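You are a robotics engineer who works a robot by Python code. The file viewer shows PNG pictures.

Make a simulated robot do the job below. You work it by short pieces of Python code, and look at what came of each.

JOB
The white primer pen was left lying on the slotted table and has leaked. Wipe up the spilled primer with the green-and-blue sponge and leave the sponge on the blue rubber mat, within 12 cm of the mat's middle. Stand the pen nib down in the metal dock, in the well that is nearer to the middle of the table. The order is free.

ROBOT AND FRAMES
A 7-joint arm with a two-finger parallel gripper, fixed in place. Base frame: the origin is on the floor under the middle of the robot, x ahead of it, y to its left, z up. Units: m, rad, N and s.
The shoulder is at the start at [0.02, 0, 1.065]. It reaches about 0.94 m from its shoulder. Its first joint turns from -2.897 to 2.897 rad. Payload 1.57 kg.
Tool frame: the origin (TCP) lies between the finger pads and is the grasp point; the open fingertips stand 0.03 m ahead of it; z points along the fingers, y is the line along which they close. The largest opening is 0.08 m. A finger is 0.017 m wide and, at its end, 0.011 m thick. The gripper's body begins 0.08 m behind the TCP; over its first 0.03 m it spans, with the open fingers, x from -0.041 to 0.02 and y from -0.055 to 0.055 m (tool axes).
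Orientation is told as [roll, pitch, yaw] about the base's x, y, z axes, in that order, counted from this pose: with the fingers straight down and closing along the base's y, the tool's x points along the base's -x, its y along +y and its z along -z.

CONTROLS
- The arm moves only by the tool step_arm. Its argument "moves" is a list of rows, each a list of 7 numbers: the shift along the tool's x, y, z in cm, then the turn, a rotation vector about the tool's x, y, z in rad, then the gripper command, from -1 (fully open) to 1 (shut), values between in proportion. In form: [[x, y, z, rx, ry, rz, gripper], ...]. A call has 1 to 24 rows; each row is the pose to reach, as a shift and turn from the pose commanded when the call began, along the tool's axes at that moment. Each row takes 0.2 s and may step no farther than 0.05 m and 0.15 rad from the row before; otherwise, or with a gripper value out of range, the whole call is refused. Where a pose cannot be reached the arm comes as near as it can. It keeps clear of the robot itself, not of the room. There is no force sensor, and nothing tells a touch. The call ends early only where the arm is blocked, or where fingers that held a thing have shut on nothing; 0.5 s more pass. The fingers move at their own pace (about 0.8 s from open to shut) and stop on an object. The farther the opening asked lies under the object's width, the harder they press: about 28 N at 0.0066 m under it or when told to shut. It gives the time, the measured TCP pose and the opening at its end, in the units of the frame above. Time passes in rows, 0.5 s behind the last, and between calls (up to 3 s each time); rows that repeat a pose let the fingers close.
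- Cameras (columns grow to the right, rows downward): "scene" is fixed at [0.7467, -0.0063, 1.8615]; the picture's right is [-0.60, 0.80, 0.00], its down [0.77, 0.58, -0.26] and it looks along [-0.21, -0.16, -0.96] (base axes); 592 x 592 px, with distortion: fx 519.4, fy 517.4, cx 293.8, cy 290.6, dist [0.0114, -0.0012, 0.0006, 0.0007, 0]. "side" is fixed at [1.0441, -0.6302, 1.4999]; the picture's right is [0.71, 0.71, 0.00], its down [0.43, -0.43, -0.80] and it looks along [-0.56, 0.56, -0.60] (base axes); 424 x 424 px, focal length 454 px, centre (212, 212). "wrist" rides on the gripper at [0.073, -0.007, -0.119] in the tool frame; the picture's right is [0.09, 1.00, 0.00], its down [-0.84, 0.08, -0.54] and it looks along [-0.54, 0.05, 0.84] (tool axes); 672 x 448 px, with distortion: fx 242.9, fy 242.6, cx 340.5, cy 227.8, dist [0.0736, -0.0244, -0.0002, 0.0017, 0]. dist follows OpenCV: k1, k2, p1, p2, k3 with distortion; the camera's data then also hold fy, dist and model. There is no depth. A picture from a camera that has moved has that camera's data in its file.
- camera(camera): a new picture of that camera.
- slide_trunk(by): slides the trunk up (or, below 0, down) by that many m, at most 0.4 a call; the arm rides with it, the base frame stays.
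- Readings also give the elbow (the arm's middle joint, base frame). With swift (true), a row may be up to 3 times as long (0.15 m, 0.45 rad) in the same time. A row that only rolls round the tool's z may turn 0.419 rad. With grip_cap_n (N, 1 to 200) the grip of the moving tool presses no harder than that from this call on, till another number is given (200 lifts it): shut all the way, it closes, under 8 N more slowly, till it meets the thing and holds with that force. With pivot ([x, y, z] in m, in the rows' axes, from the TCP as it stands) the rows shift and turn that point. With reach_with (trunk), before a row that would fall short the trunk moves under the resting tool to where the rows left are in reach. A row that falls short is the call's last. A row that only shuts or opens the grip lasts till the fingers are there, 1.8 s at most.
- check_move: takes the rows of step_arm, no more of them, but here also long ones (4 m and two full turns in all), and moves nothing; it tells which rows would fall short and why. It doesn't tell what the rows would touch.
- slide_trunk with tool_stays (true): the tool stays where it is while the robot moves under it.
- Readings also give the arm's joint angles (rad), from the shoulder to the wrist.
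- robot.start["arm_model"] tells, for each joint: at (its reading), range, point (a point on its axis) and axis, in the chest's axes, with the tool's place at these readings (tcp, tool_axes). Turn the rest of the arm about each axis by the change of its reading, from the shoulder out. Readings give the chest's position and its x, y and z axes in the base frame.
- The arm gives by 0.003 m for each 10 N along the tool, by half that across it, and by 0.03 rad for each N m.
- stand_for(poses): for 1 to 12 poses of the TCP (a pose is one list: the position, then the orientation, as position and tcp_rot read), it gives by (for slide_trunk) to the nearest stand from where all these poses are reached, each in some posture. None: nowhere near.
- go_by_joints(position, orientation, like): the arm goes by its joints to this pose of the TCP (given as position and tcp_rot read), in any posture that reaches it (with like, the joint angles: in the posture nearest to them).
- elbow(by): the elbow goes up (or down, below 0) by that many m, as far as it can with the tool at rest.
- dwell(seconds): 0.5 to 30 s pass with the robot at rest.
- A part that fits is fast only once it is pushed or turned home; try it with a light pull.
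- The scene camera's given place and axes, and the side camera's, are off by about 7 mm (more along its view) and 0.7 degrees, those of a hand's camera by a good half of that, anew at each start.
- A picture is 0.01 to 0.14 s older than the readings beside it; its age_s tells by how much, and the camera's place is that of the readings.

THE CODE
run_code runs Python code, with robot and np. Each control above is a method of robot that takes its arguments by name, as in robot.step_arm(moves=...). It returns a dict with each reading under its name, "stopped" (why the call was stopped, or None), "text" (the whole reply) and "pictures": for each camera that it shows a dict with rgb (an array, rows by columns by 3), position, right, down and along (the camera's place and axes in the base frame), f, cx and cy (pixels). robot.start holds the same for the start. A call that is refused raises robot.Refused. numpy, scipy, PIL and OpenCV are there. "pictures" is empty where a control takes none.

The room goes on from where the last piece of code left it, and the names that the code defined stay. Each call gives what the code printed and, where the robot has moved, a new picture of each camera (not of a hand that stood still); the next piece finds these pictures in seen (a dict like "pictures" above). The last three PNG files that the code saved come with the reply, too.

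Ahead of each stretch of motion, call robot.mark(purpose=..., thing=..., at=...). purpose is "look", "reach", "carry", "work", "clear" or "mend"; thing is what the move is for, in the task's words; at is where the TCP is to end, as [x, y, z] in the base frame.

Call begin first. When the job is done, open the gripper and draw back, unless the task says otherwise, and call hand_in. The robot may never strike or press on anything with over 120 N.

Request:
begin()

```text
The code runs in /workdir/runs/start0.
t: 0.0
position: [0.4221, 0.1383, 1.1985]
tcp_rot: [0.0, 0.001, -0.001]
gripper_width: 0.0799
joint angles: [-0.168, 0.108, 0.182, 1.555, -0.019, 1.48, 0.349]
elbow: [0.0939, 0.017, 1.4206]
trunk travel left (down, up): [-0.08, 0.035]
chest position: [-0.0002, -0.0004, 1.066]
chest axes: [[1.0, 0.0, 0.0], [0.0, 1.0, 0.0], [0.0, 0.0, 1.0]]
at 0 s; pictures: scene, wrist, side
```

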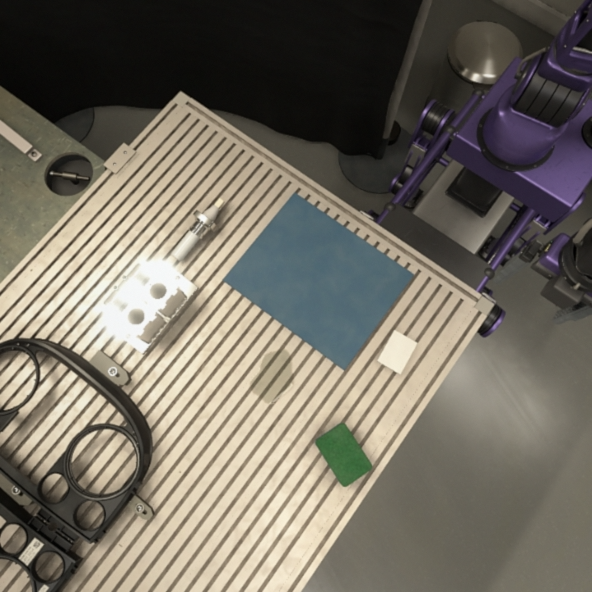

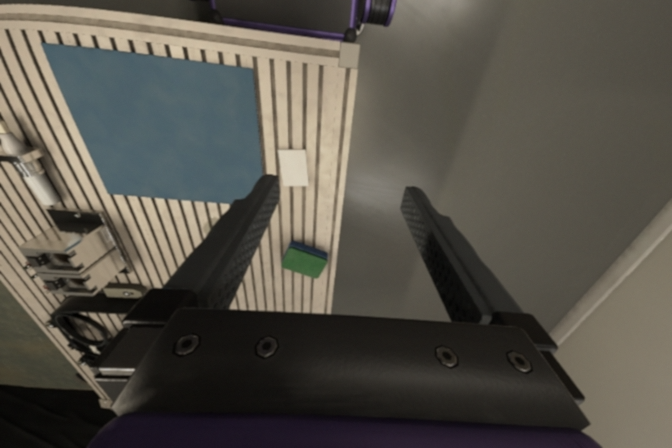

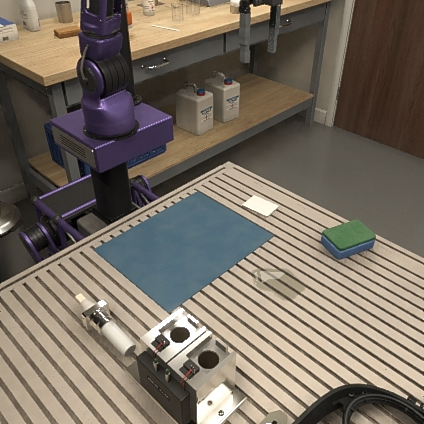

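```python
from PIL import Image
import cv2
s=robot.start
for k,v in s.items():
    if k!='pictures': print(k, v)
for c,p in s['pictures'].items():
    print(c,{k:(v if k!='rgb' else v.shape) for k,v in p.items()})
P0=s['pictures']
def crop(p,box,sc,name):
    im=Image.fromarray(np.asarray(p['rgb'] if isinstance(p,dict) else p).astype(np.uint8)).crop(box)
    im=im.resize((int(im.width*sc),int(im.height*sc)),Image.BICUBIC); im.save(name)
crop(P0['scene'],(80,180,260,370),6,'a.png')
crop(P0['side'],(60,270,270,424),6,'b.png')
crop(P0['wrist'],(0,90,200,320),5,'c.png')
```

```text
stopped None
text t: 0.0
position: [0.4221, 0.1383, 1.1985]
tcp_rot: [0.0, 0.001, -0.001]
gripper_width: 0.0799
joint angles: [-0.168, 0.108, 0.182, 1.555, -0.019, 1.48, 0.349]
elbow: [0.0939, 0.017, 1.4206]
trunk travel left (down, up): [-0.08, 0.035]
chest position: [-0.0002, -0.0004, 1.066]
chest axes: [[1.0, 0.0, 0.0], [0.0, 1.0, 0.0], [0.0, 0.0, 1.0]]
t 0.0
position [0.4221, 0.1383, 1.1985]
tcp_rot [0.0, 0.001, -0.001]
gripper_width 0.0799
joint angles [-0.168, 0.108, 0.182, 1.555, -0.019, 1.48, 0.349]
elbow [0.0939, 0.017, 1.4206]
trunk travel left (down, up) [-0.08, 0.035]
chest position [-0.0002, -0.0004, 1.066]
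chest axes [[1.0, 0.0, 0.0], [0.0, 1.0, 0.0], [0.0, 0.0, 1.0]]
arm_model {'at': [-0.1672, 0.10751, 0.18151, 1.55491, -0.01937, 1.48091, 0.34959], 'range': [[-2.86234, 2.86234], [-1.46608, 2.05949], [-2.56563, 2.56563], [0.03491, 2.56563], [-2.86234, 2.86234], [-2.00713, 2.00713], [-3.00197, 3.00197]], 'point': [[0.02, 0.0, -0.15], [0.02, 0.0, 0.0], [0.0314, 0.0019, 0.1074], [0.0917, 0.0187, 0.3541], [0.1998, 0.0574, 0.3799], [0.4225, 0.1385, 0.3585], [0.4225, 0.1385, 0.2885]], 'axis': [[0.0, 0.0, -1.0], [-0.1665, 0.986, 0.0], [0.1059, 0.0179, 0.9942], [-0.3407, 0.94, 0.0194], [0.9357, 0.3411, -0.0898], [-0.3424, 0.9395, 0.0], [0.0, 0.0001, -1.0]], 'slides': [False, False, False, False, False, False, False], 'tcp': [0.4225, 0.1385, 0.1335], 'tool_axes': [[-1.0, 0.0, 0.0], [0.0, 1.0, 0.0001], [0.0, 0.0001, -1.0]]}
scene {'position': array([ 0.7467, -0.0063,  1.8615]), 'right': array([-0.5998,  0.8002,  0.    ]), 'down': array([ 0.7719,  0.5786, -0.2636]), 'along': array([-0.2109, -0.1581, -0.9646]), 'f': 519.4, 'cx': 293.8, 'cy': 290.6, 'fy': 517.4, 'dist': array([ 0.0114, -0.0012,  0.0006,  0.0007,  0.    ]), 'model': 'radial', 'age_s': 0.113, 'rgb': (592, 592, 3)}
wrist {'position': array([0.3499, 0.1309, 1.3181]), 'right': array([-9.160e-02,  9.958e-01, -1.000e-04]), 'down': array([0.8375, 0.0771, 0.5409]), 'along': array([ 0.5387,  0.0494, -0.8411]), 'f': 242.9, 'cx': 340.5, 'cy': 227.8, 'fy': 242.6, 'dist': array([ 0.0736, -0.0244, -0.0002,  0.0017,  0.    ]), 'model': 'radial', 'age_s': 0.124, 'rgb': (448, 672, 3)}
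side {'position': array([ 1.0441, -0.6302,  1.4999]), 'right': array([0.7064, 0.7078, 0.    ]), 'down': array([ 0.4273, -0.4265, -0.7972]), 'along': array([-0.5643,  0.5631, -0.6037]), 'f': 453.5, 'cx': 212.0, 'cy': 212.0, 'age_s': 0.094, 'rgb': (424, 424, 3)}
at 0 s; pictures: a.png, b.png, c.png
```

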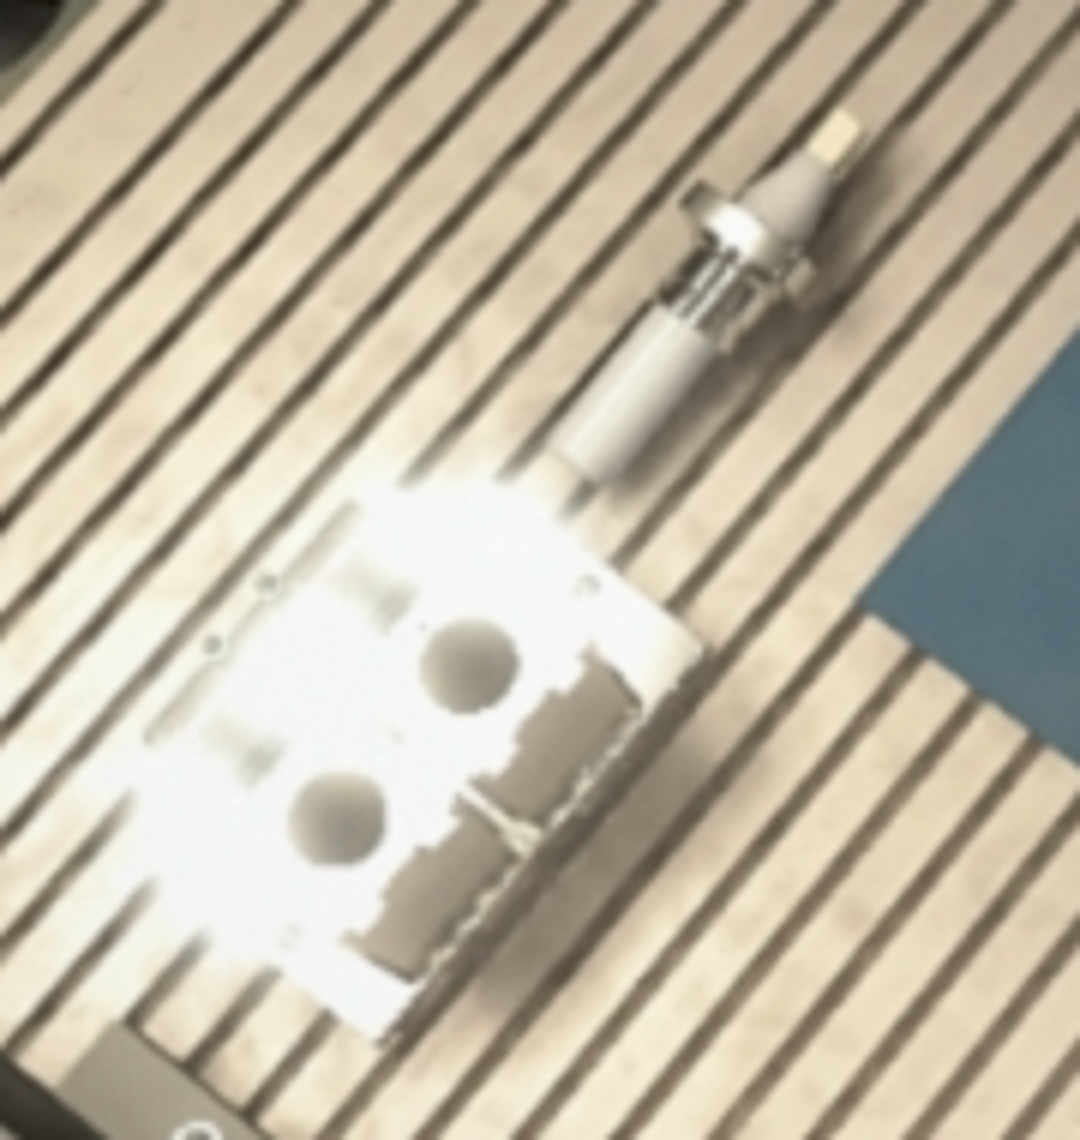

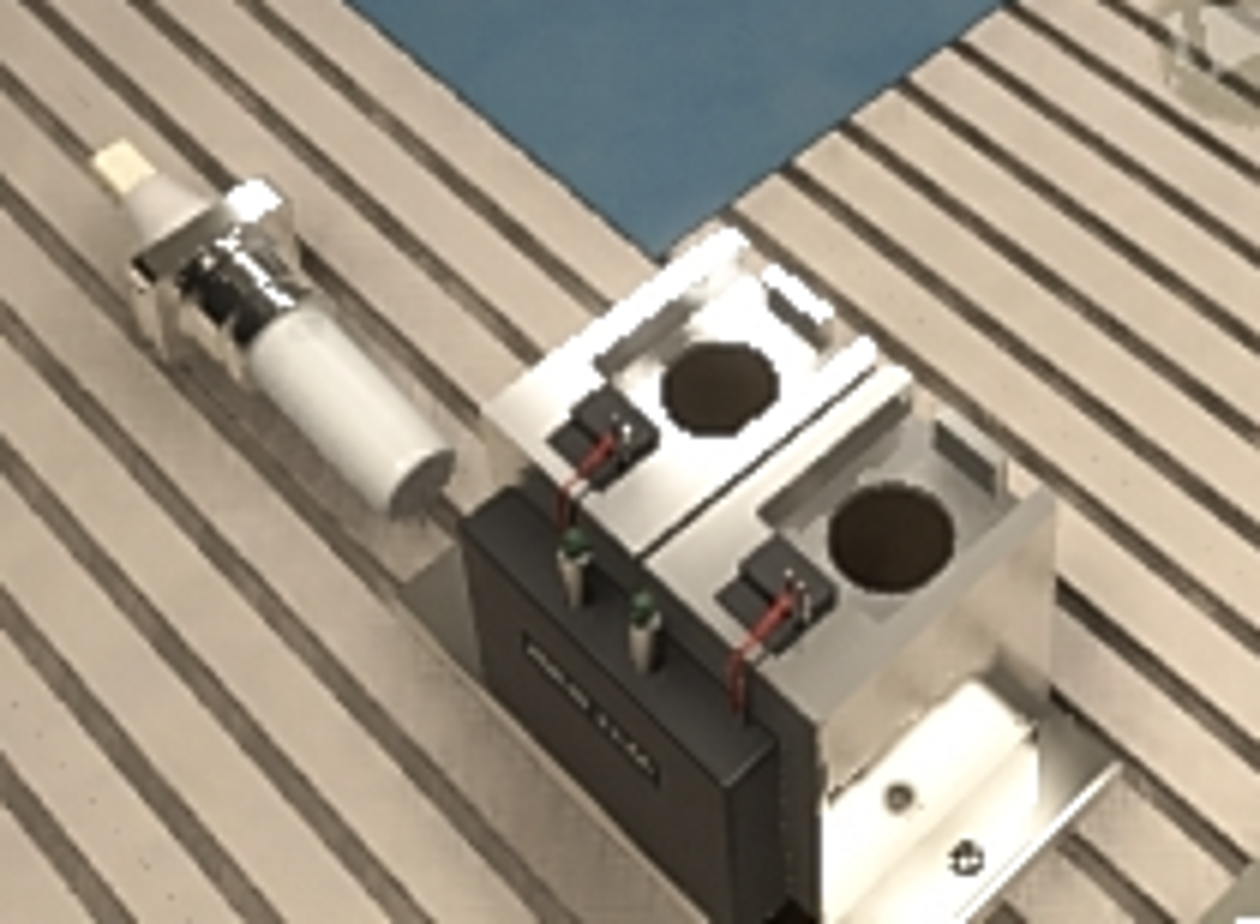

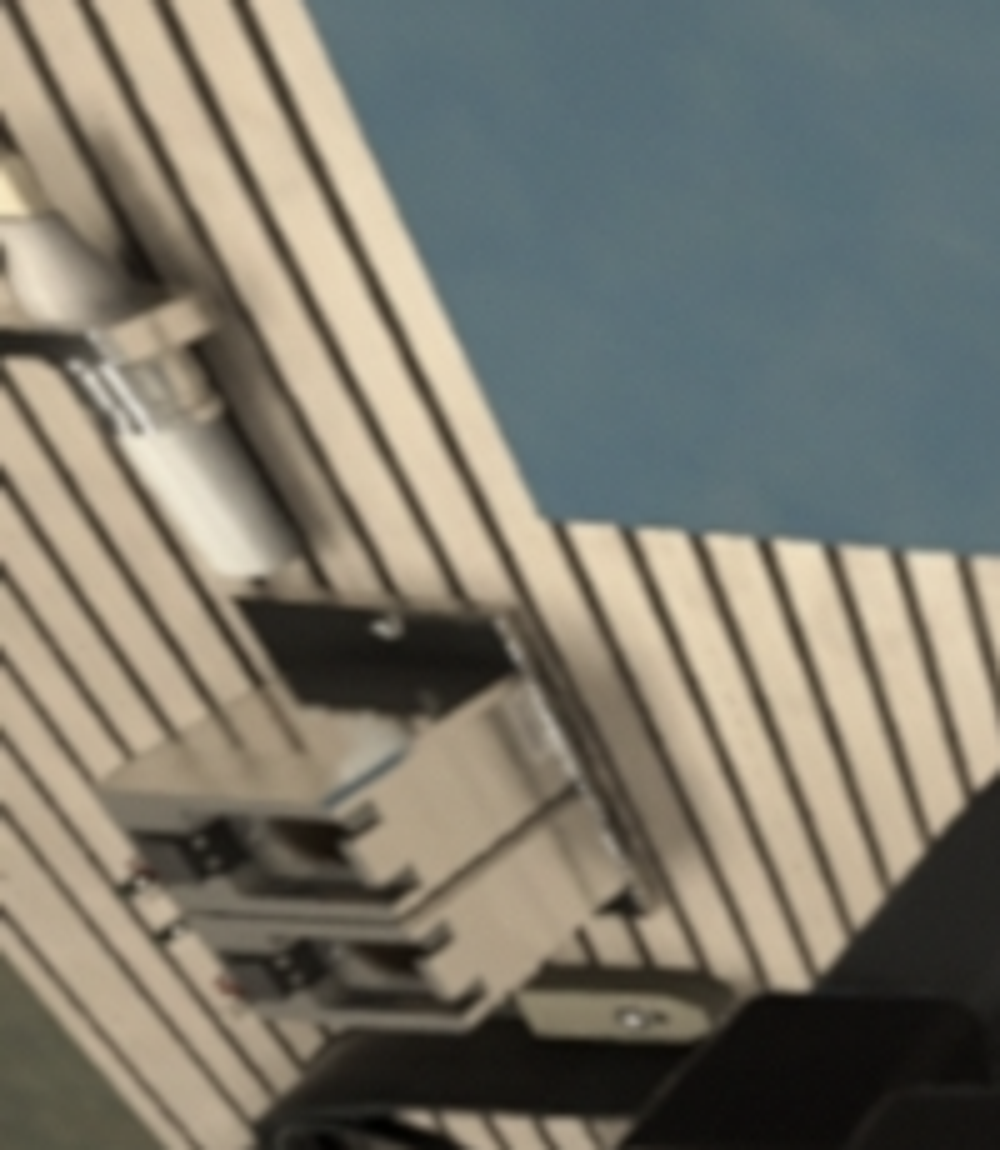

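```python
crop(P0['scene'],(200,170,520,500),4,'a.png')
crop(P0['side'],(80,150,400,320),4,'b.png')
crop(P0['wrist'],(30,20,380,300),4,'c.png')
```

```text
at 0 s; pictures: a.png, b.png, c.png
```

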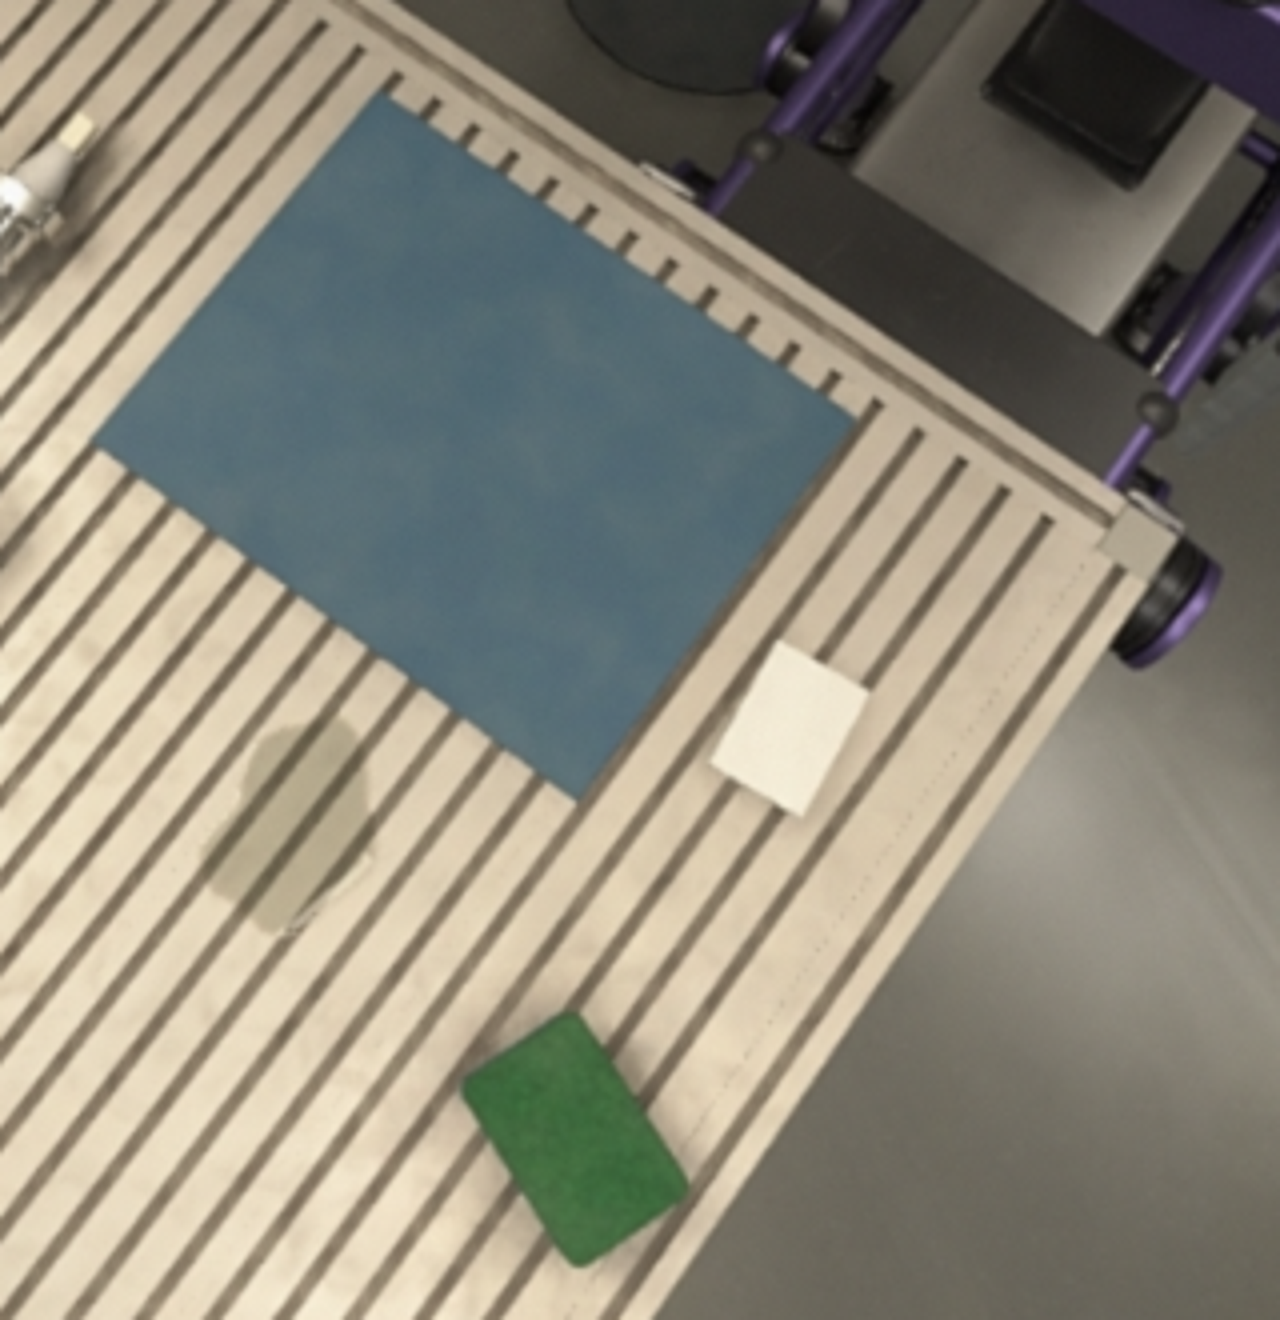

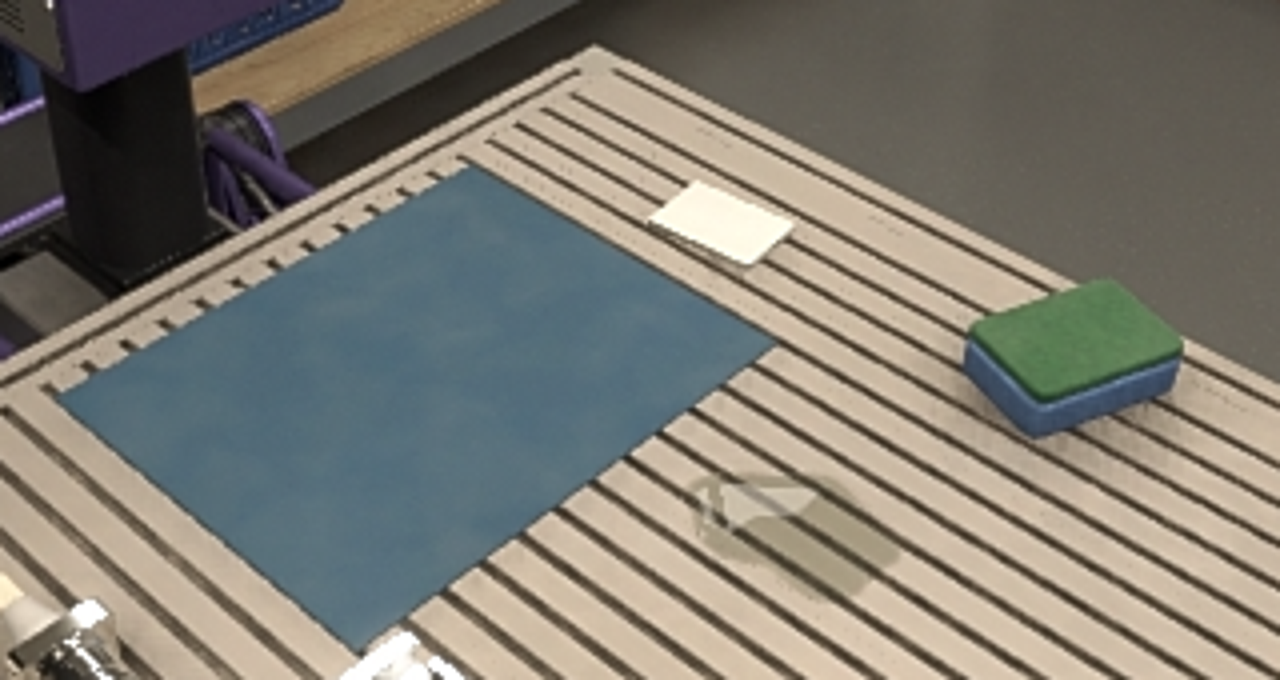

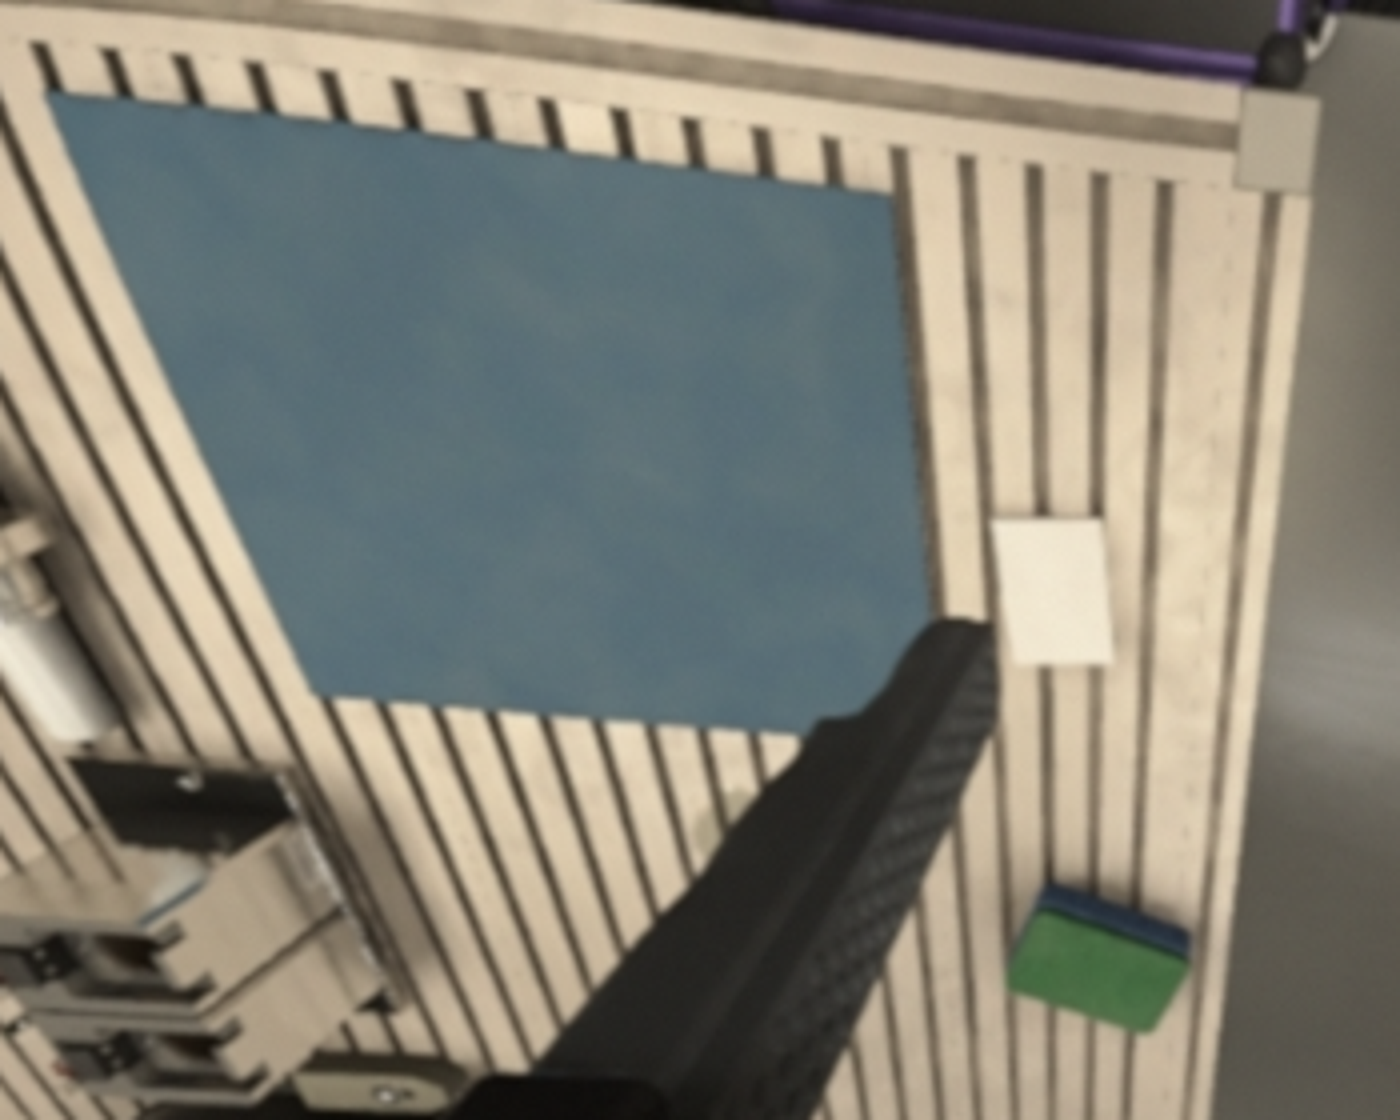

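```python
from scipy.spatial.transform import Rotation as Rot
from scipy.optimize import least_squares
np.set_printoptions(precision=4,suppress=True,linewidth=160)
def KD(p):
    K=np.array([[p['f'],0,p['cx']],[0,p.get('fy',p['f']),p['cy']],[0,0,1.]])
    return K,np.array(p.get('dist',np.zeros(5)),float)
def Rc(p):
    M=np.array([p['right'],p['down'],p['along']],float).T
    U,_,Vt=np.linalg.svd(M); return U@Vt
def ray(p,uv):
    K,D=KD(p)
    n=cv2.undistortPointsIter(np.array([[uv]],float),K,D,None,None,(3,50,1e-9))[0,0] if hasattr(cv2,'undistortPointsIter') else cv2.undistortPoints(np.array([[uv]],float),K,D)[0,0]
    d=Rc(p)@np.array([n[0],n[1],1.]); return np.array(p['position'],float),d/np.linalg.norm(d)
def proj(p,X):
    X=np.atleast_2d(np.array(X,float)); K,D=KD(p)
    c=(X-p['position'])@Rc(p)
    x=c[:,0]/c[:,2];y=c[:,1]/c[:,2];r2=x*x+y*y
    k=1+D[0]*r2+D[1]*r2**2+D[4]*r2**3
    xd=x*k+2*D[2]*x*y+D[3]*(r2+2*x*x); yd=y*k+D[2]*(r2+2*y*y)+2*D[3]*x*y
    return np.c_[K[0,0]*xd+K[0,2],K[1,1]*yd+K[1,2]]
def tri(obs):
    A=np.zeros((3,3));b=np.zeros(3)
    for p,uv in obs:
        o,d=ray(p,uv);M=np.eye(3)-np.outer(d,d);A+=M;b+=M@o
    X=np.linalg.solve(A,b)
    return X,[np.round(proj(p,X)[0]-uv,1).tolist() for p,uv in obs]
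def onz(p,uv,z):
    o,d=ray(p,uv);return o+d*(z-o[2])/d[2]
S,D_,W=P0['scene'],P0['side'],P0['wrist']
def f(box,sc): return lambda x,y:np.array([box[0]+x/sc,box[1]+y/sc])
fs=f((200,170),4);fd=f((80,150),4);fw=f((30,20),4)
fs2=f((80,180),6);fd2=f((60,270),6);fw2=f((0,90),5)
pts={
'm1':dict(scene=fs(380,90),side=fd(57,396),wrist=fw(46,92)),
'm2':dict(scene=fs(857,420),side=fd(472,165),wrist=fw(890,197)),
'm3':dict(scene=fs(577,801),side=fd(778,344)),
'm4':dict(scene=fs(92,441),side=fd(357,652),wrist=fw(312,693)),
'p1':dict(scene=fs(781,641),side=fd(698,180),wrist=fw(993,520)),
'p2':dict(scene=fs(870,690),side=fd(794,223),wrist=fw(1101,519)),
'p3':dict(scene=fs(802,816),side=fd(748,264),wrist=fw(1113,663)),
'p4':dict(scene=fs(710,764),side=fd(649,219),wrist=fw(1014,664)),
's1':dict(scene=fs(574,1007),side=fd(965,329),wrist=fw(1040,908)),
's2':dict(scene=fs(692,1192),side=fd(1110,274),wrist=fw(1191,958)),
's3':dict(scene=fs(578,1272),side=fd(1188,345),wrist=fw(1150,1036)),
's4':dict(scene=fs(458,1083),side=fd(1040,400),wrist=fw(1003,987)),
'tc':dict(scene=fs(1178,540),side=fd(596,43),wrist=fw(1319,98)),
'w1':dict(scene=fs2(470,666),side=fd2(720,388)),
'w2':dict(scene=fs2(338,819),side=fd2(891,537)),
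'nib':dict(scene=fs2(850,118),side=fd2(106,148)),
'tail':dict(scene=fs2(574,470),side=fd2(423,485)),
}
for k,o in pts.items():
    print(k,*tri([(P0[c],uv) for c,uv in o.items()]))
```

```text
m1 [ 0.3609 -0.2995  0.8638] [[-2.7, 1.0], [-0.2, -1.8], [1.7, -2.3]]
m2 [0.3628 0.0002 0.8657] [[-2.8, 0.6], [-0.2, -1.2], [1.9, -1.7]]
m3 [0.5991 0.0037 0.8572] [[-0.2, 1.6], [-1.3, -0.4]]
m4 [ 0.6008 -0.3003  0.862 ] [[-2.9, 0.8], [-1.2, -2.5], [2.8, -1.0]]
p1 [0.4857 0.041  0.8915] [[1.3, 3.3], [-8.0, -0.1], [3.9, 6.8]]
p2 [0.4926 0.091  0.8513] [[-5.4, 12.8], [-17.1, -4.4], [7.7, 6.9]]
p3 [0.5395 0.0814 0.8466] [[-6.4, -2.1], [6.9, -3.3], [-0.4, -7.0]]
p4 [0.5309 0.03   0.8884] [[0.5, -11.7], [15.9, 1.3], [-6.0, -5.9]]
s1 [0.6823 0.0526 0.8903] [[-2.3, 1.2], [-1.3, -1.2], [1.2, -0.6]]
s2 [0.7137 0.1397 0.8926] [[-1.7, 0.1], [-2.3, 0.2], [2.0, 1.3]]
s3 [0.7729 0.1182 0.893 ] [[-2.6, 0.9], [-2.0, -0.7], [1.6, 0.1]]
s4 [0.7409 0.0305 0.8915] [[-2.3, 1.5], [-1.7, -1.3], [1.1, -0.5]]
tc [0.3186 0.1595 0.8659] [[-2.8, -0.2], [0.1, -0.6], [2.6, -1.3]]
w1 [ 0.6972 -0.3567  0.9342] [[-0.1, 1.5], [-1.7, -0.6]]
w2 [ 0.7585 -0.3569  0.9341] [[-0.3, 1.8], [-2.2, -0.8]]
nib [ 0.4661 -0.4022  0.879 ] [[0.0, 0.6], [-0.7, -0.3]]
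tail [ 0.6194 -0.4013  0.8614] [[-0.0, 1.3], [-1.5, -0.5]]
at 0 s; pictures: none, as the robot has not moved
```

```python
pts['p1']['side']=fd(649,219);pts['p2']['side']=fd(698,180);pts['p3']['side']=fd(794,223);pts['p4']['side']=fd(748,264)
def corr(p,x):
    R=Rc(p);q=dict(p);q['position']=np.array(p['position'])+R@x[:3]
    R2=R@Rot.from_rotvec(x[3:6]).as_matrix();q['right'],q['down'],q['along']=R2.T;return q
names=[k for k in pts if k not in('tail','nib')]
X0=np.array([tri([(P0[c],uv-.5) for c,uv in pts[k].items()])[0] for k in names])
cams=['scene','side','wrist']
sig={'scene':np.r_[.004,.004,.007,[.007]*3],'side':np.r_[.004,.004,.007,[.007]*3],'wrist':np.r_[.0025,.0025,.004,[.004]*3]}
def res(v):
    C={c:corr(P0[c],v[6*i:6*i+6]) for i,c in enumerate(cams)};X=v[18:].reshape(-1,3);r=[]
    for i,c in enumerate(cams): r+=list(v[6*i:6*i+6]/sig[c])
    for k,x in zip(names,X):
        for c,uv in pts[k].items(): r+=list((proj(C[c],x)[0]-(uv-.5))/(0.4 if k[0] in 'mpw' else .8))
    r+=list((X[1:4,2]-X[0,2])/1e-4)
    return np.array(r)
o=least_squares(res,np.r_[np.zeros(18),X0.ravel()]);print(o.cost,o.x[:18].reshape(3,6))
for k,x in zip(names,o.x[18:].reshape(-1,3)):print(k,x)
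CX={c:o.x[6*i:6*i+6] for i,c in enumerate(cams)}
C0={c:corr(P0[c],CX[c]) for c in cams}
def ortho(p,z,xr,yr,res=0.001,name=None,grid=0.05):
    xs=np.arange(xr[0],xr[1],res);ys=np.arange(yr[0],yr[1],res)
    Y,X=np.meshgrid(ys,xs)
    uv=proj(p,np.c_[X.ravel(),Y.ravel(),np.full(X.size,z)]).reshape(*X.shape,2).astype(np.float32)
    im=cv2.remap(np.asarray(p['rgb']).astype(np.uint8),uv[...,0],uv[...,1],cv2.INTER_CUBIC)
    if grid:
        for x in np.arange(np.ceil(xr[0]/grid)*grid,xr[1],grid):
            r=int(round((x-xr[0])/res));cv2.putText(im,'%.2f'%x,(0,r+4),0,.4,(255,0,0),1)
            for y in np.arange(np.ceil(yr[0]/grid)*grid,yr[1],grid):
                c=int(round((y-yr[0])/res));cv2.drawMarker(im,(c,r),(255,0,0),0,5,1);cv2.putText(im,'%.2f'%y,(c-18,10),0,.4,(255,0,0),1)
    if name: Image.fromarray(im).save(name)
    return im
ortho(C0['scene'],.861,(.25,1.45),(-.8,.25),.0012,'a.png',.1)
ortho(C0['wrist'],.861,(.25,1.85),(-.8,.25),.0016,'b.png',.1)
ortho(C0['scene'],.861,(.55,.85),(-.25,.18),.0004,'c.png',.02);
```

```text
11.59420806094313 [[-0.0017 -0.0002 -0.0013 -0.0052 -0.0078 -0.0013]
 [-0.0014 -0.0004  0.0024 -0.0055  0.0019  0.0048]
 [ 0.0007  0.0002  0.0007 -0.0016  0.0042 -0.    ]]
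m1 [ 0.3652 -0.3034  0.8596]
m2 [ 0.3662 -0.0027  0.8596]
m3 [ 0.6065 -0.0035  0.8596]
m4 [ 0.6057 -0.3043  0.8596]
p1 [0.4834 0.0303 0.8618]
p2 [0.4781 0.079  0.8627]
p3 [0.5477 0.086  0.8627]
p4 [0.5533 0.037  0.8622]
s1 [0.687  0.0502 0.8852]
s2 [0.7188 0.1382 0.8871]
s3 [0.7779 0.1166 0.8878]
s4 [0.7458 0.0279 0.8867]
tc [0.3207 0.1581 0.8578]
w1 [ 0.7049 -0.3617  0.9412]
w2 [ 0.7655 -0.362   0.9411]
at 0 s; pictures: a.png, b.png, c.png
```

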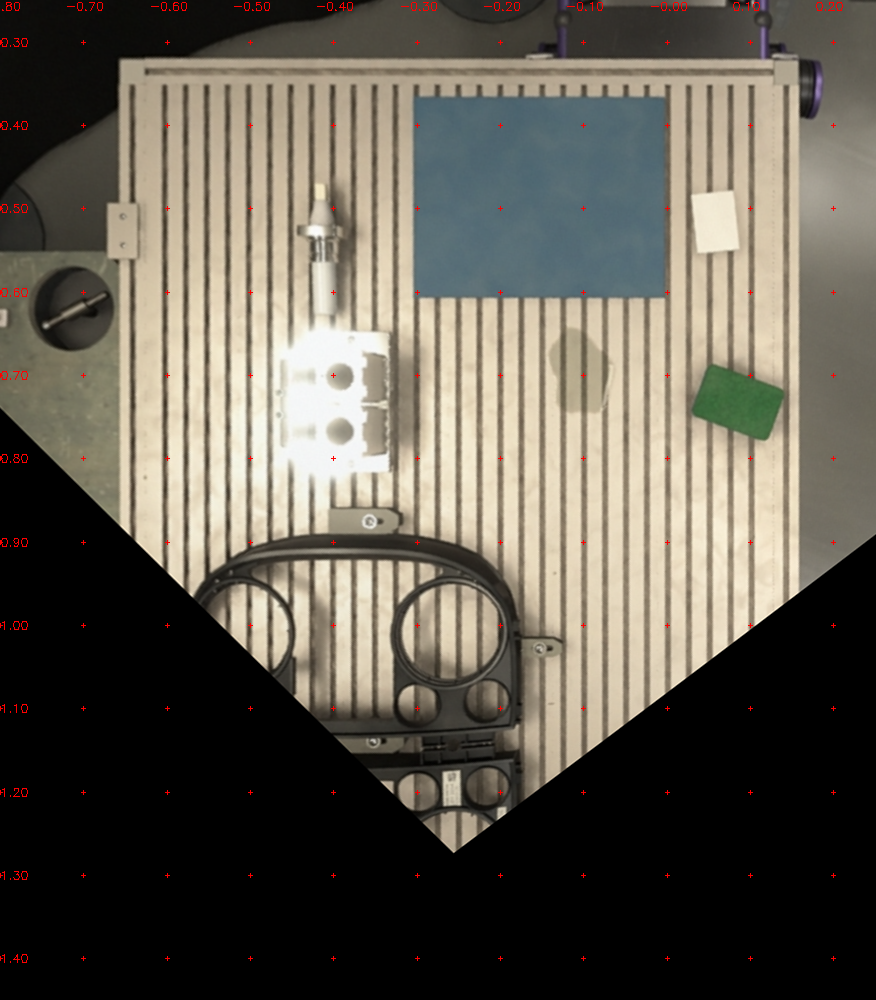

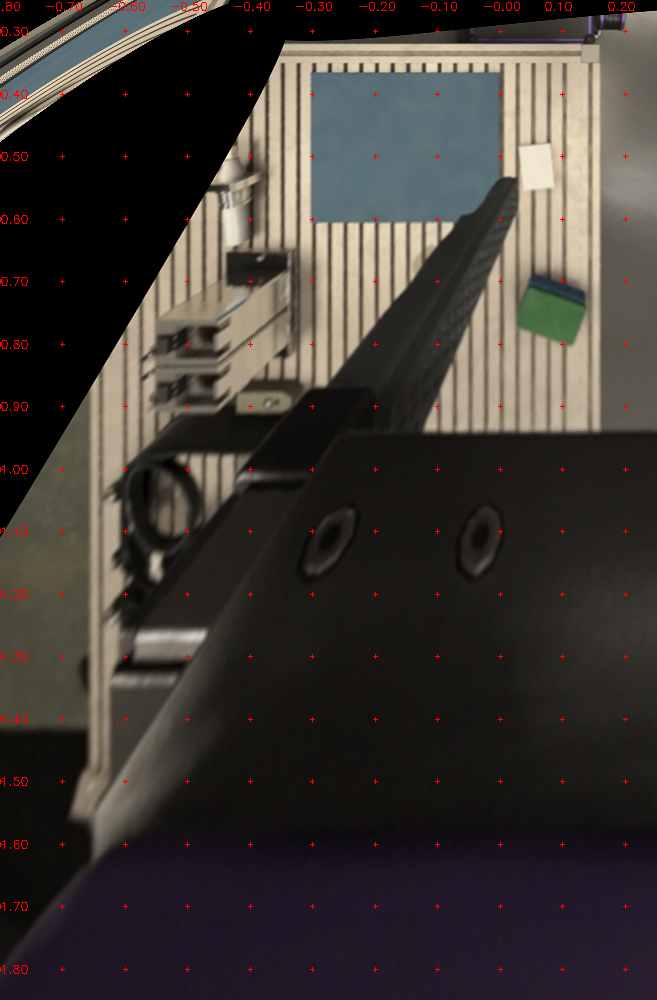

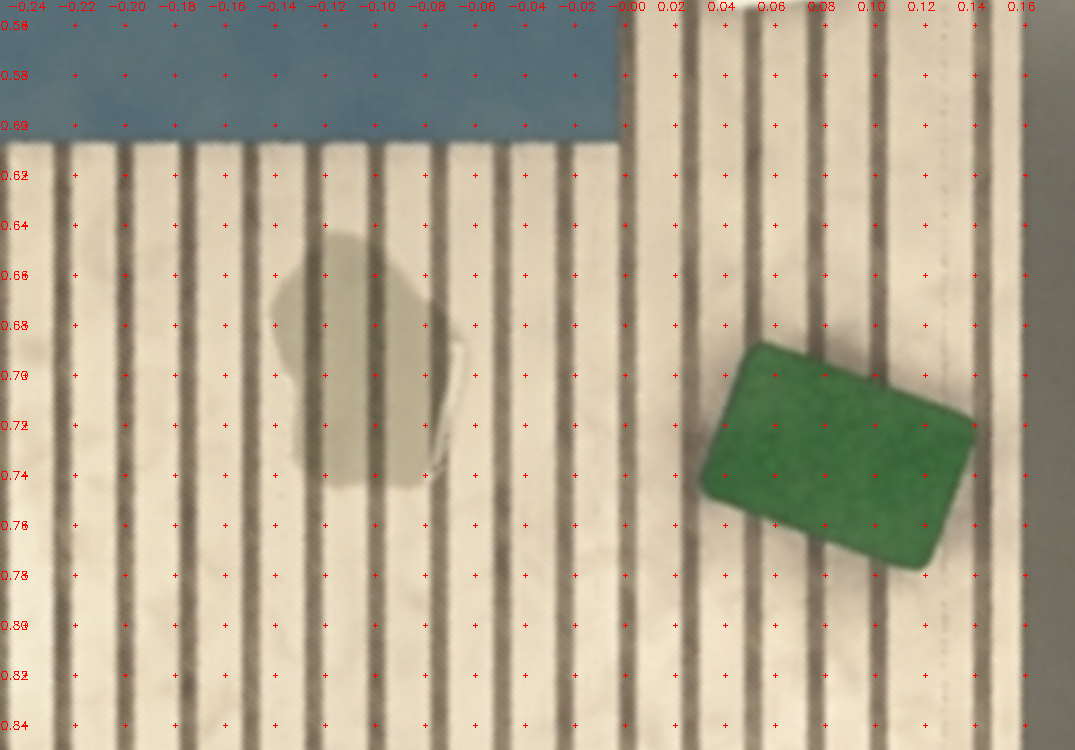

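```python
from scipy.spatial.transform import Slerp
R0=np.diag([-1.,1,-1]);rad=np.radians
def RM(rpy): return Rot.from_euler('xyz',rpy).as_matrix()@R0
def RPY(R): return Rot.from_matrix(R@R0).as_euler('xyz')
cmd=[np.array(s['position']),RM(s['tcp_rot'])]
def rows_of(path,base=None):
    p0,Rb=base or cmd
    return [list(map(float,np.r_[100*Rb.T@(p-p0),Rot.from_matrix(Rb.T@R).as_rotvec(),g])) for p,R,g in path]
def ease(n,a=0.25):
    t=(np.arange(n)+.5)/n;v=np.minimum(1,np.minimum(t,1-t)/a);return np.cumsum(v)/v.sum()
def seg(a,b,n,g,ctrl=None,e=None):
    sl=Slerp([0,1],Rot.from_matrix([a[1],b[1]]));out=[]
    for u in (ease(n) if e is None else e):
        u=min(u,1.);Q=[np.array(q,float) for q in [a[0]]+list(ctrl or [])+[b[0]]]
        while len(Q)>1: Q=[(1-u)*Q[i]+u*Q[i+1] for i in range(len(Q)-1)]
        out.append((Q[0],sl(u).as_matrix(),g))
    return out
LOG=[]
def go(path,**kw):
    r=robot.step_arm(moves=rows_of(path),**kw)
    print(r['text']);LOG.append(r)
    if r['stopped'] is None: cmd[0],cmd[1]=path[-1][0].copy(),path[-1][1].copy()
    else: print('STOPPED',r['stopped'])
    print('err mm',1000*(np.array(r['position'])-path[-1][0]),'rot',Rot.from_matrix(RM(r['tcp_rot'])@path[-1][1].T).as_rotvec())
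    return r
Rs=RM([0,rad(-20),rad(70)])
sc=np.array([0.7324,0.0832,0.873])
pg=sc-Rs[:,2]*0.022
pre=pg-Rs[:,2]*0.075
print(pg,pre)
path=seg(cmd,(pre,Rs),14,-1,ctrl=[pre-Rs[:,2]*0.08+np.array([-.04,0,0])])
print(robot.check_move(moves=rows_of(path+[(pg,Rs,-1)]))['text'])
for ps in ([*pg,0,rad(-20),rad(70)],[.75,-.13,.893,0,rad(-20),0],[.59,-.405,.892,0,0,0],[.585,-.405,.892,0,rad(5),0],[.75,-.362,1.01,0,rad(-89),0]):
    print(robot.stand_for(poses=[list(map(float,ps))])['text'])
```

```text
[0.7298 0.0761 0.8937] [0.7211 0.052  0.9642]
every row is in reach
by: None
by: 0.0
by: None
by: None
by: 0.0
at 0 s; pictures: scene, wrist, side
```

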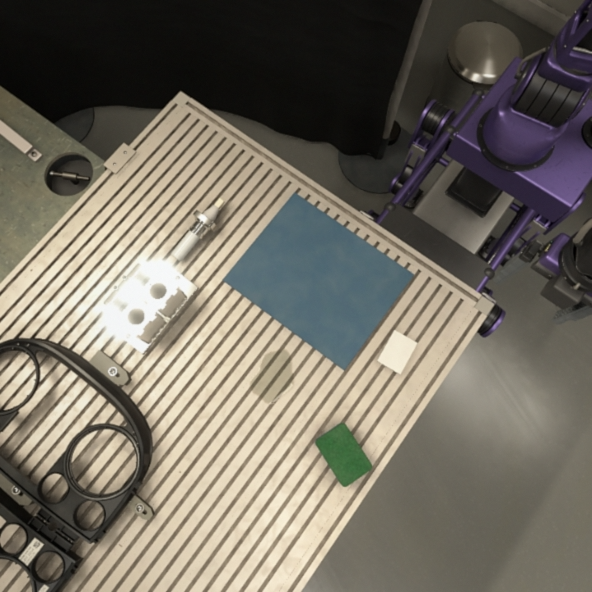

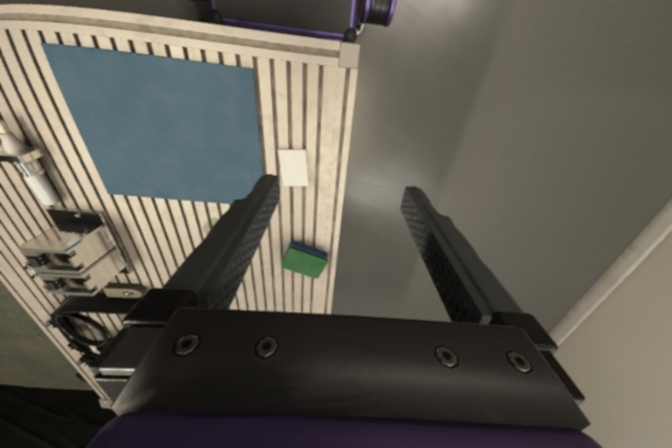

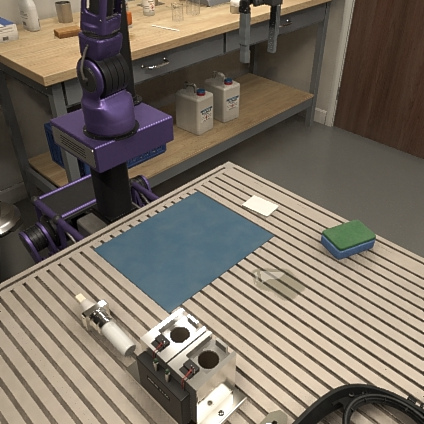

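```python
def chk(p,rpy):
    R=RM(rad(rpy));p=np.array(p);w=p-R[:,2]*.225
    print(p,rpy,'wrist dist %.3f'%np.linalg.norm(w-[.02,0,1.066]),robot.check_move(moves=rows_of([(p,R,-1)]))['text'],'|',robot.stand_for(poses=[list(map(float,[*p,*rad(rpy)]))])['text'])
chk(pg,[0,-20,70]);chk(pg,[0,-25,70]);chk(pg,[0,-15,70]);chk(pg,[0,-10,70]);chk(pg,[0,-30,70])
chk([.59,-.405,.892],[0,0,0]);chk([.585,-.405,.892],[0,5,0]);chk([.575,-.405,.892],[0,0,0]);chk([.585,-.40,.892],[-10,5,0]);chk([.585,-.40,.892],[-15,10,0]);chk([.585,-.405,.892],[0,-5,0])
```

```text
[0.7298 0.0761 0.8937] [0, -20, 70] wrist dist 0.685 every row is in reach | by: None
[0.7298 0.0761 0.8937] [0, -25, 70] wrist dist 0.678 every row is in reach | by: None
[0.7298 0.0761 0.8937] [0, -15, 70] wrist dist 0.692 every row is in reach | by: None
[0.7298 0.0761 0.8937] [0, -10, 70] wrist dist 0.699 every row is in reach | by: None
[0.7298 0.0761 0.8937] [0, -30, 70] wrist dist 0.672 every row is in reach | by: 0.0
[ 0.59  -0.405  0.892] [0, 0, 0] wrist dist 0.701 every row is in reach | by: None
[ 0.585 -0.405  0.892] [0, 5, 0] wrist dist 0.713 every row is in reach | by: None
[ 0.575 -0.405  0.892] [0, 0, 0] wrist dist 0.689 every row is in reach | by: None
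[ 0.585 -0.4    0.892] [-10, 5, 0] wrist dist 0.688 every row is in reach | by: None
[ 0.585 -0.4    0.892] [-15, 10, 0] wrist dist 0.694 every row is in reach | by: None
[ 0.585 -0.405  0.892] [0, -5, 0] wrist dist 0.681 every row is in reach | by: None
at 0 s; pictures: scene, wrist, side
```

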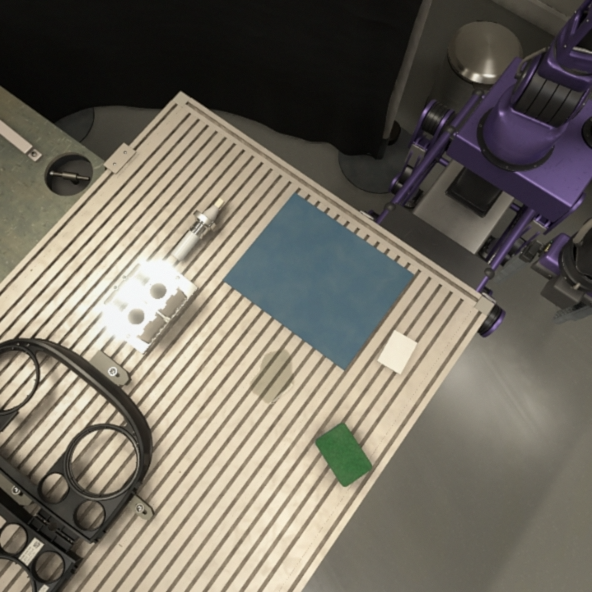

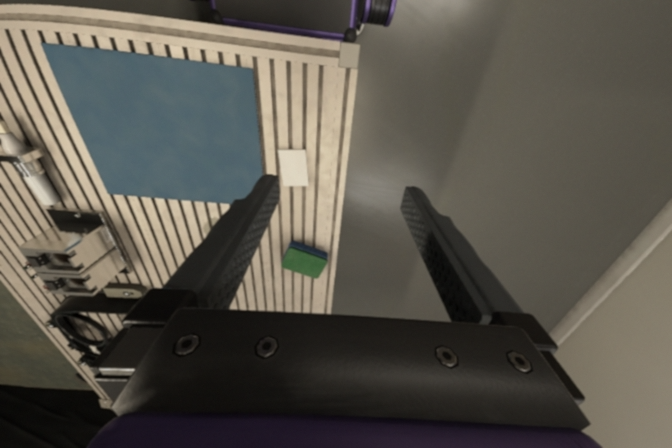

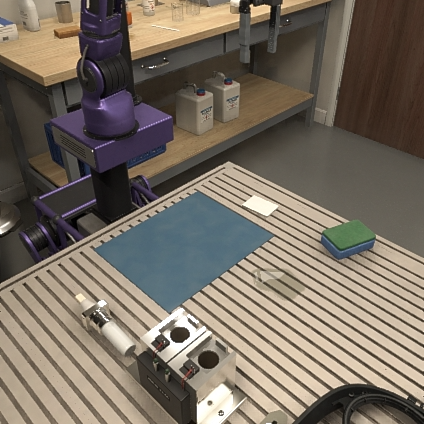

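```python
def steps(path,base=None):
    P=[(base or cmd)]+list(path)
    return max(np.linalg.norm(P[i+1][0]-P[i][0]) for i in range(len(path))),max(Rot.from_matrix(P[i][1].T@P[i+1][1]).magnitude() for i in range(len(path)))
path=seg(cmd,(pre,Rs),14,-1,ctrl=[pre-Rs[:,2]*0.08+np.array([-.04,0,0])]);print(steps(path))
if steps(path)[0]>.049: path=seg(cmd,(pre,Rs),16,-1,ctrl=[pre-Rs[:,2]*0.08+np.array([-.04,0,0])])
robot.mark(purpose='reach',thing='green-and-blue sponge',at=pg.tolist())
r1=go(path)
```

```text
(np.float64(0.05196693863951837), 0.11972569536690726)
t: 3.5
position: [0.7232, 0.0525, 0.9649]
tcp_rot: [-0.002, -0.348, 1.225]
gripper_width: 0.0799
joint angles: [0.166, 1.052, 0.372, 0.766, 0.003, 1.229, -1.22]
elbow: [0.346, -0.0427, 1.2132]
joints allow a turn about the tool's z of: [4.538, -1.92]
trunk travel left (down, up): [-0.08, 0.035]
chest position: [-0.0002, -0.0005, 1.066]
chest axes: [[1.0, 0.0, 0.0], [0.0, 1.0, 0.0001], [0.0, -0.0001, 1.0]]
err mm [2.1468 0.4752 0.7498] rot [-0.0016 -0.0014  0.0026]
at 4 s; pictures: scene, wrist, side
```

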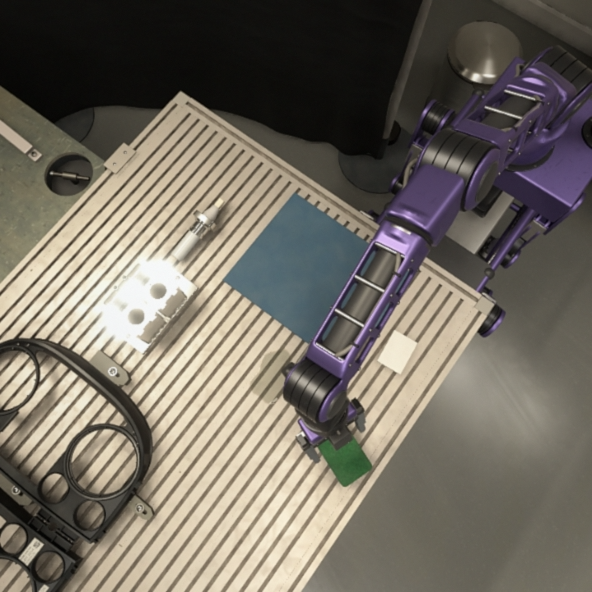

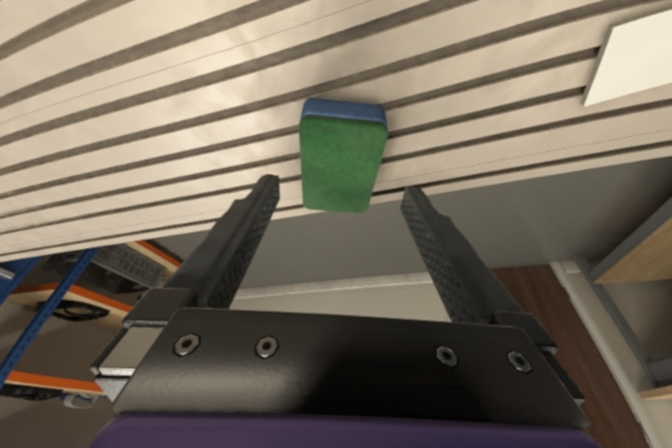

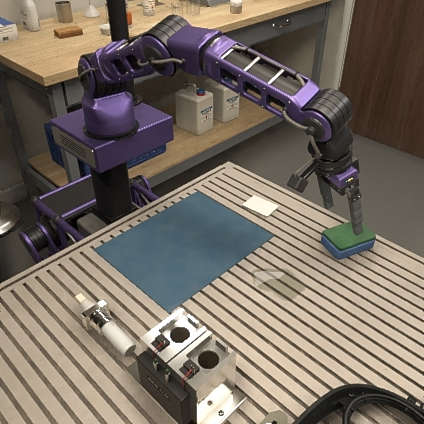

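```python
P1=dict(seen);print({k:v for k,v in P1['wrist'].items() if k!='rgb'}, r1['pictures'].keys())
crop(P1['wrist'],(250,80,440,230),7,'a.png')
crop(P1['wrist'],(560,0,672,130),7,'b.png')
crop(P1['side'],(270,90,390,270),7,'c.png')
W1=corr(P1['wrist'],CX['wrist'])
for k,x in zip(names,o.x[18:].reshape(-1,3)):
    if k[0] in 'sp':print(k,proj(W1,x))
print(robot.camera(camera='wrist')['text'])
```

```text
{'position': array([ 0.692 , -0.0535,  1.0518]), 'right': array([-0.9661,  0.2561, -0.0324]), 'down': array([0.1305, 0.5929, 0.7946]), 'along': array([ 0.2227,  0.7634, -0.6062]), 'f': 242.9, 'cx': 340.5, 'cy': 227.8, 'fy': 242.6, 'dist': array([ 0.0736, -0.0244, -0.0002,  0.0017,  0.    ]), 'model': 'radial', 'age_s': 0.105} dict_keys([])
p1 [[727.1101  10.0874]]
p2 [[708.897   77.9401]]
p3 [[584.825  110.0065]]
p4 [[613.5426  33.6275]]
s1 [[389.4473 128.29  ]]
s2 [[366.4228 213.9236]]
s3 [[305.3462 209.2873]]
s4 [[301.9626 119.2997]]
taken
at 4 s; pictures: a.png, b.png, c.png
```

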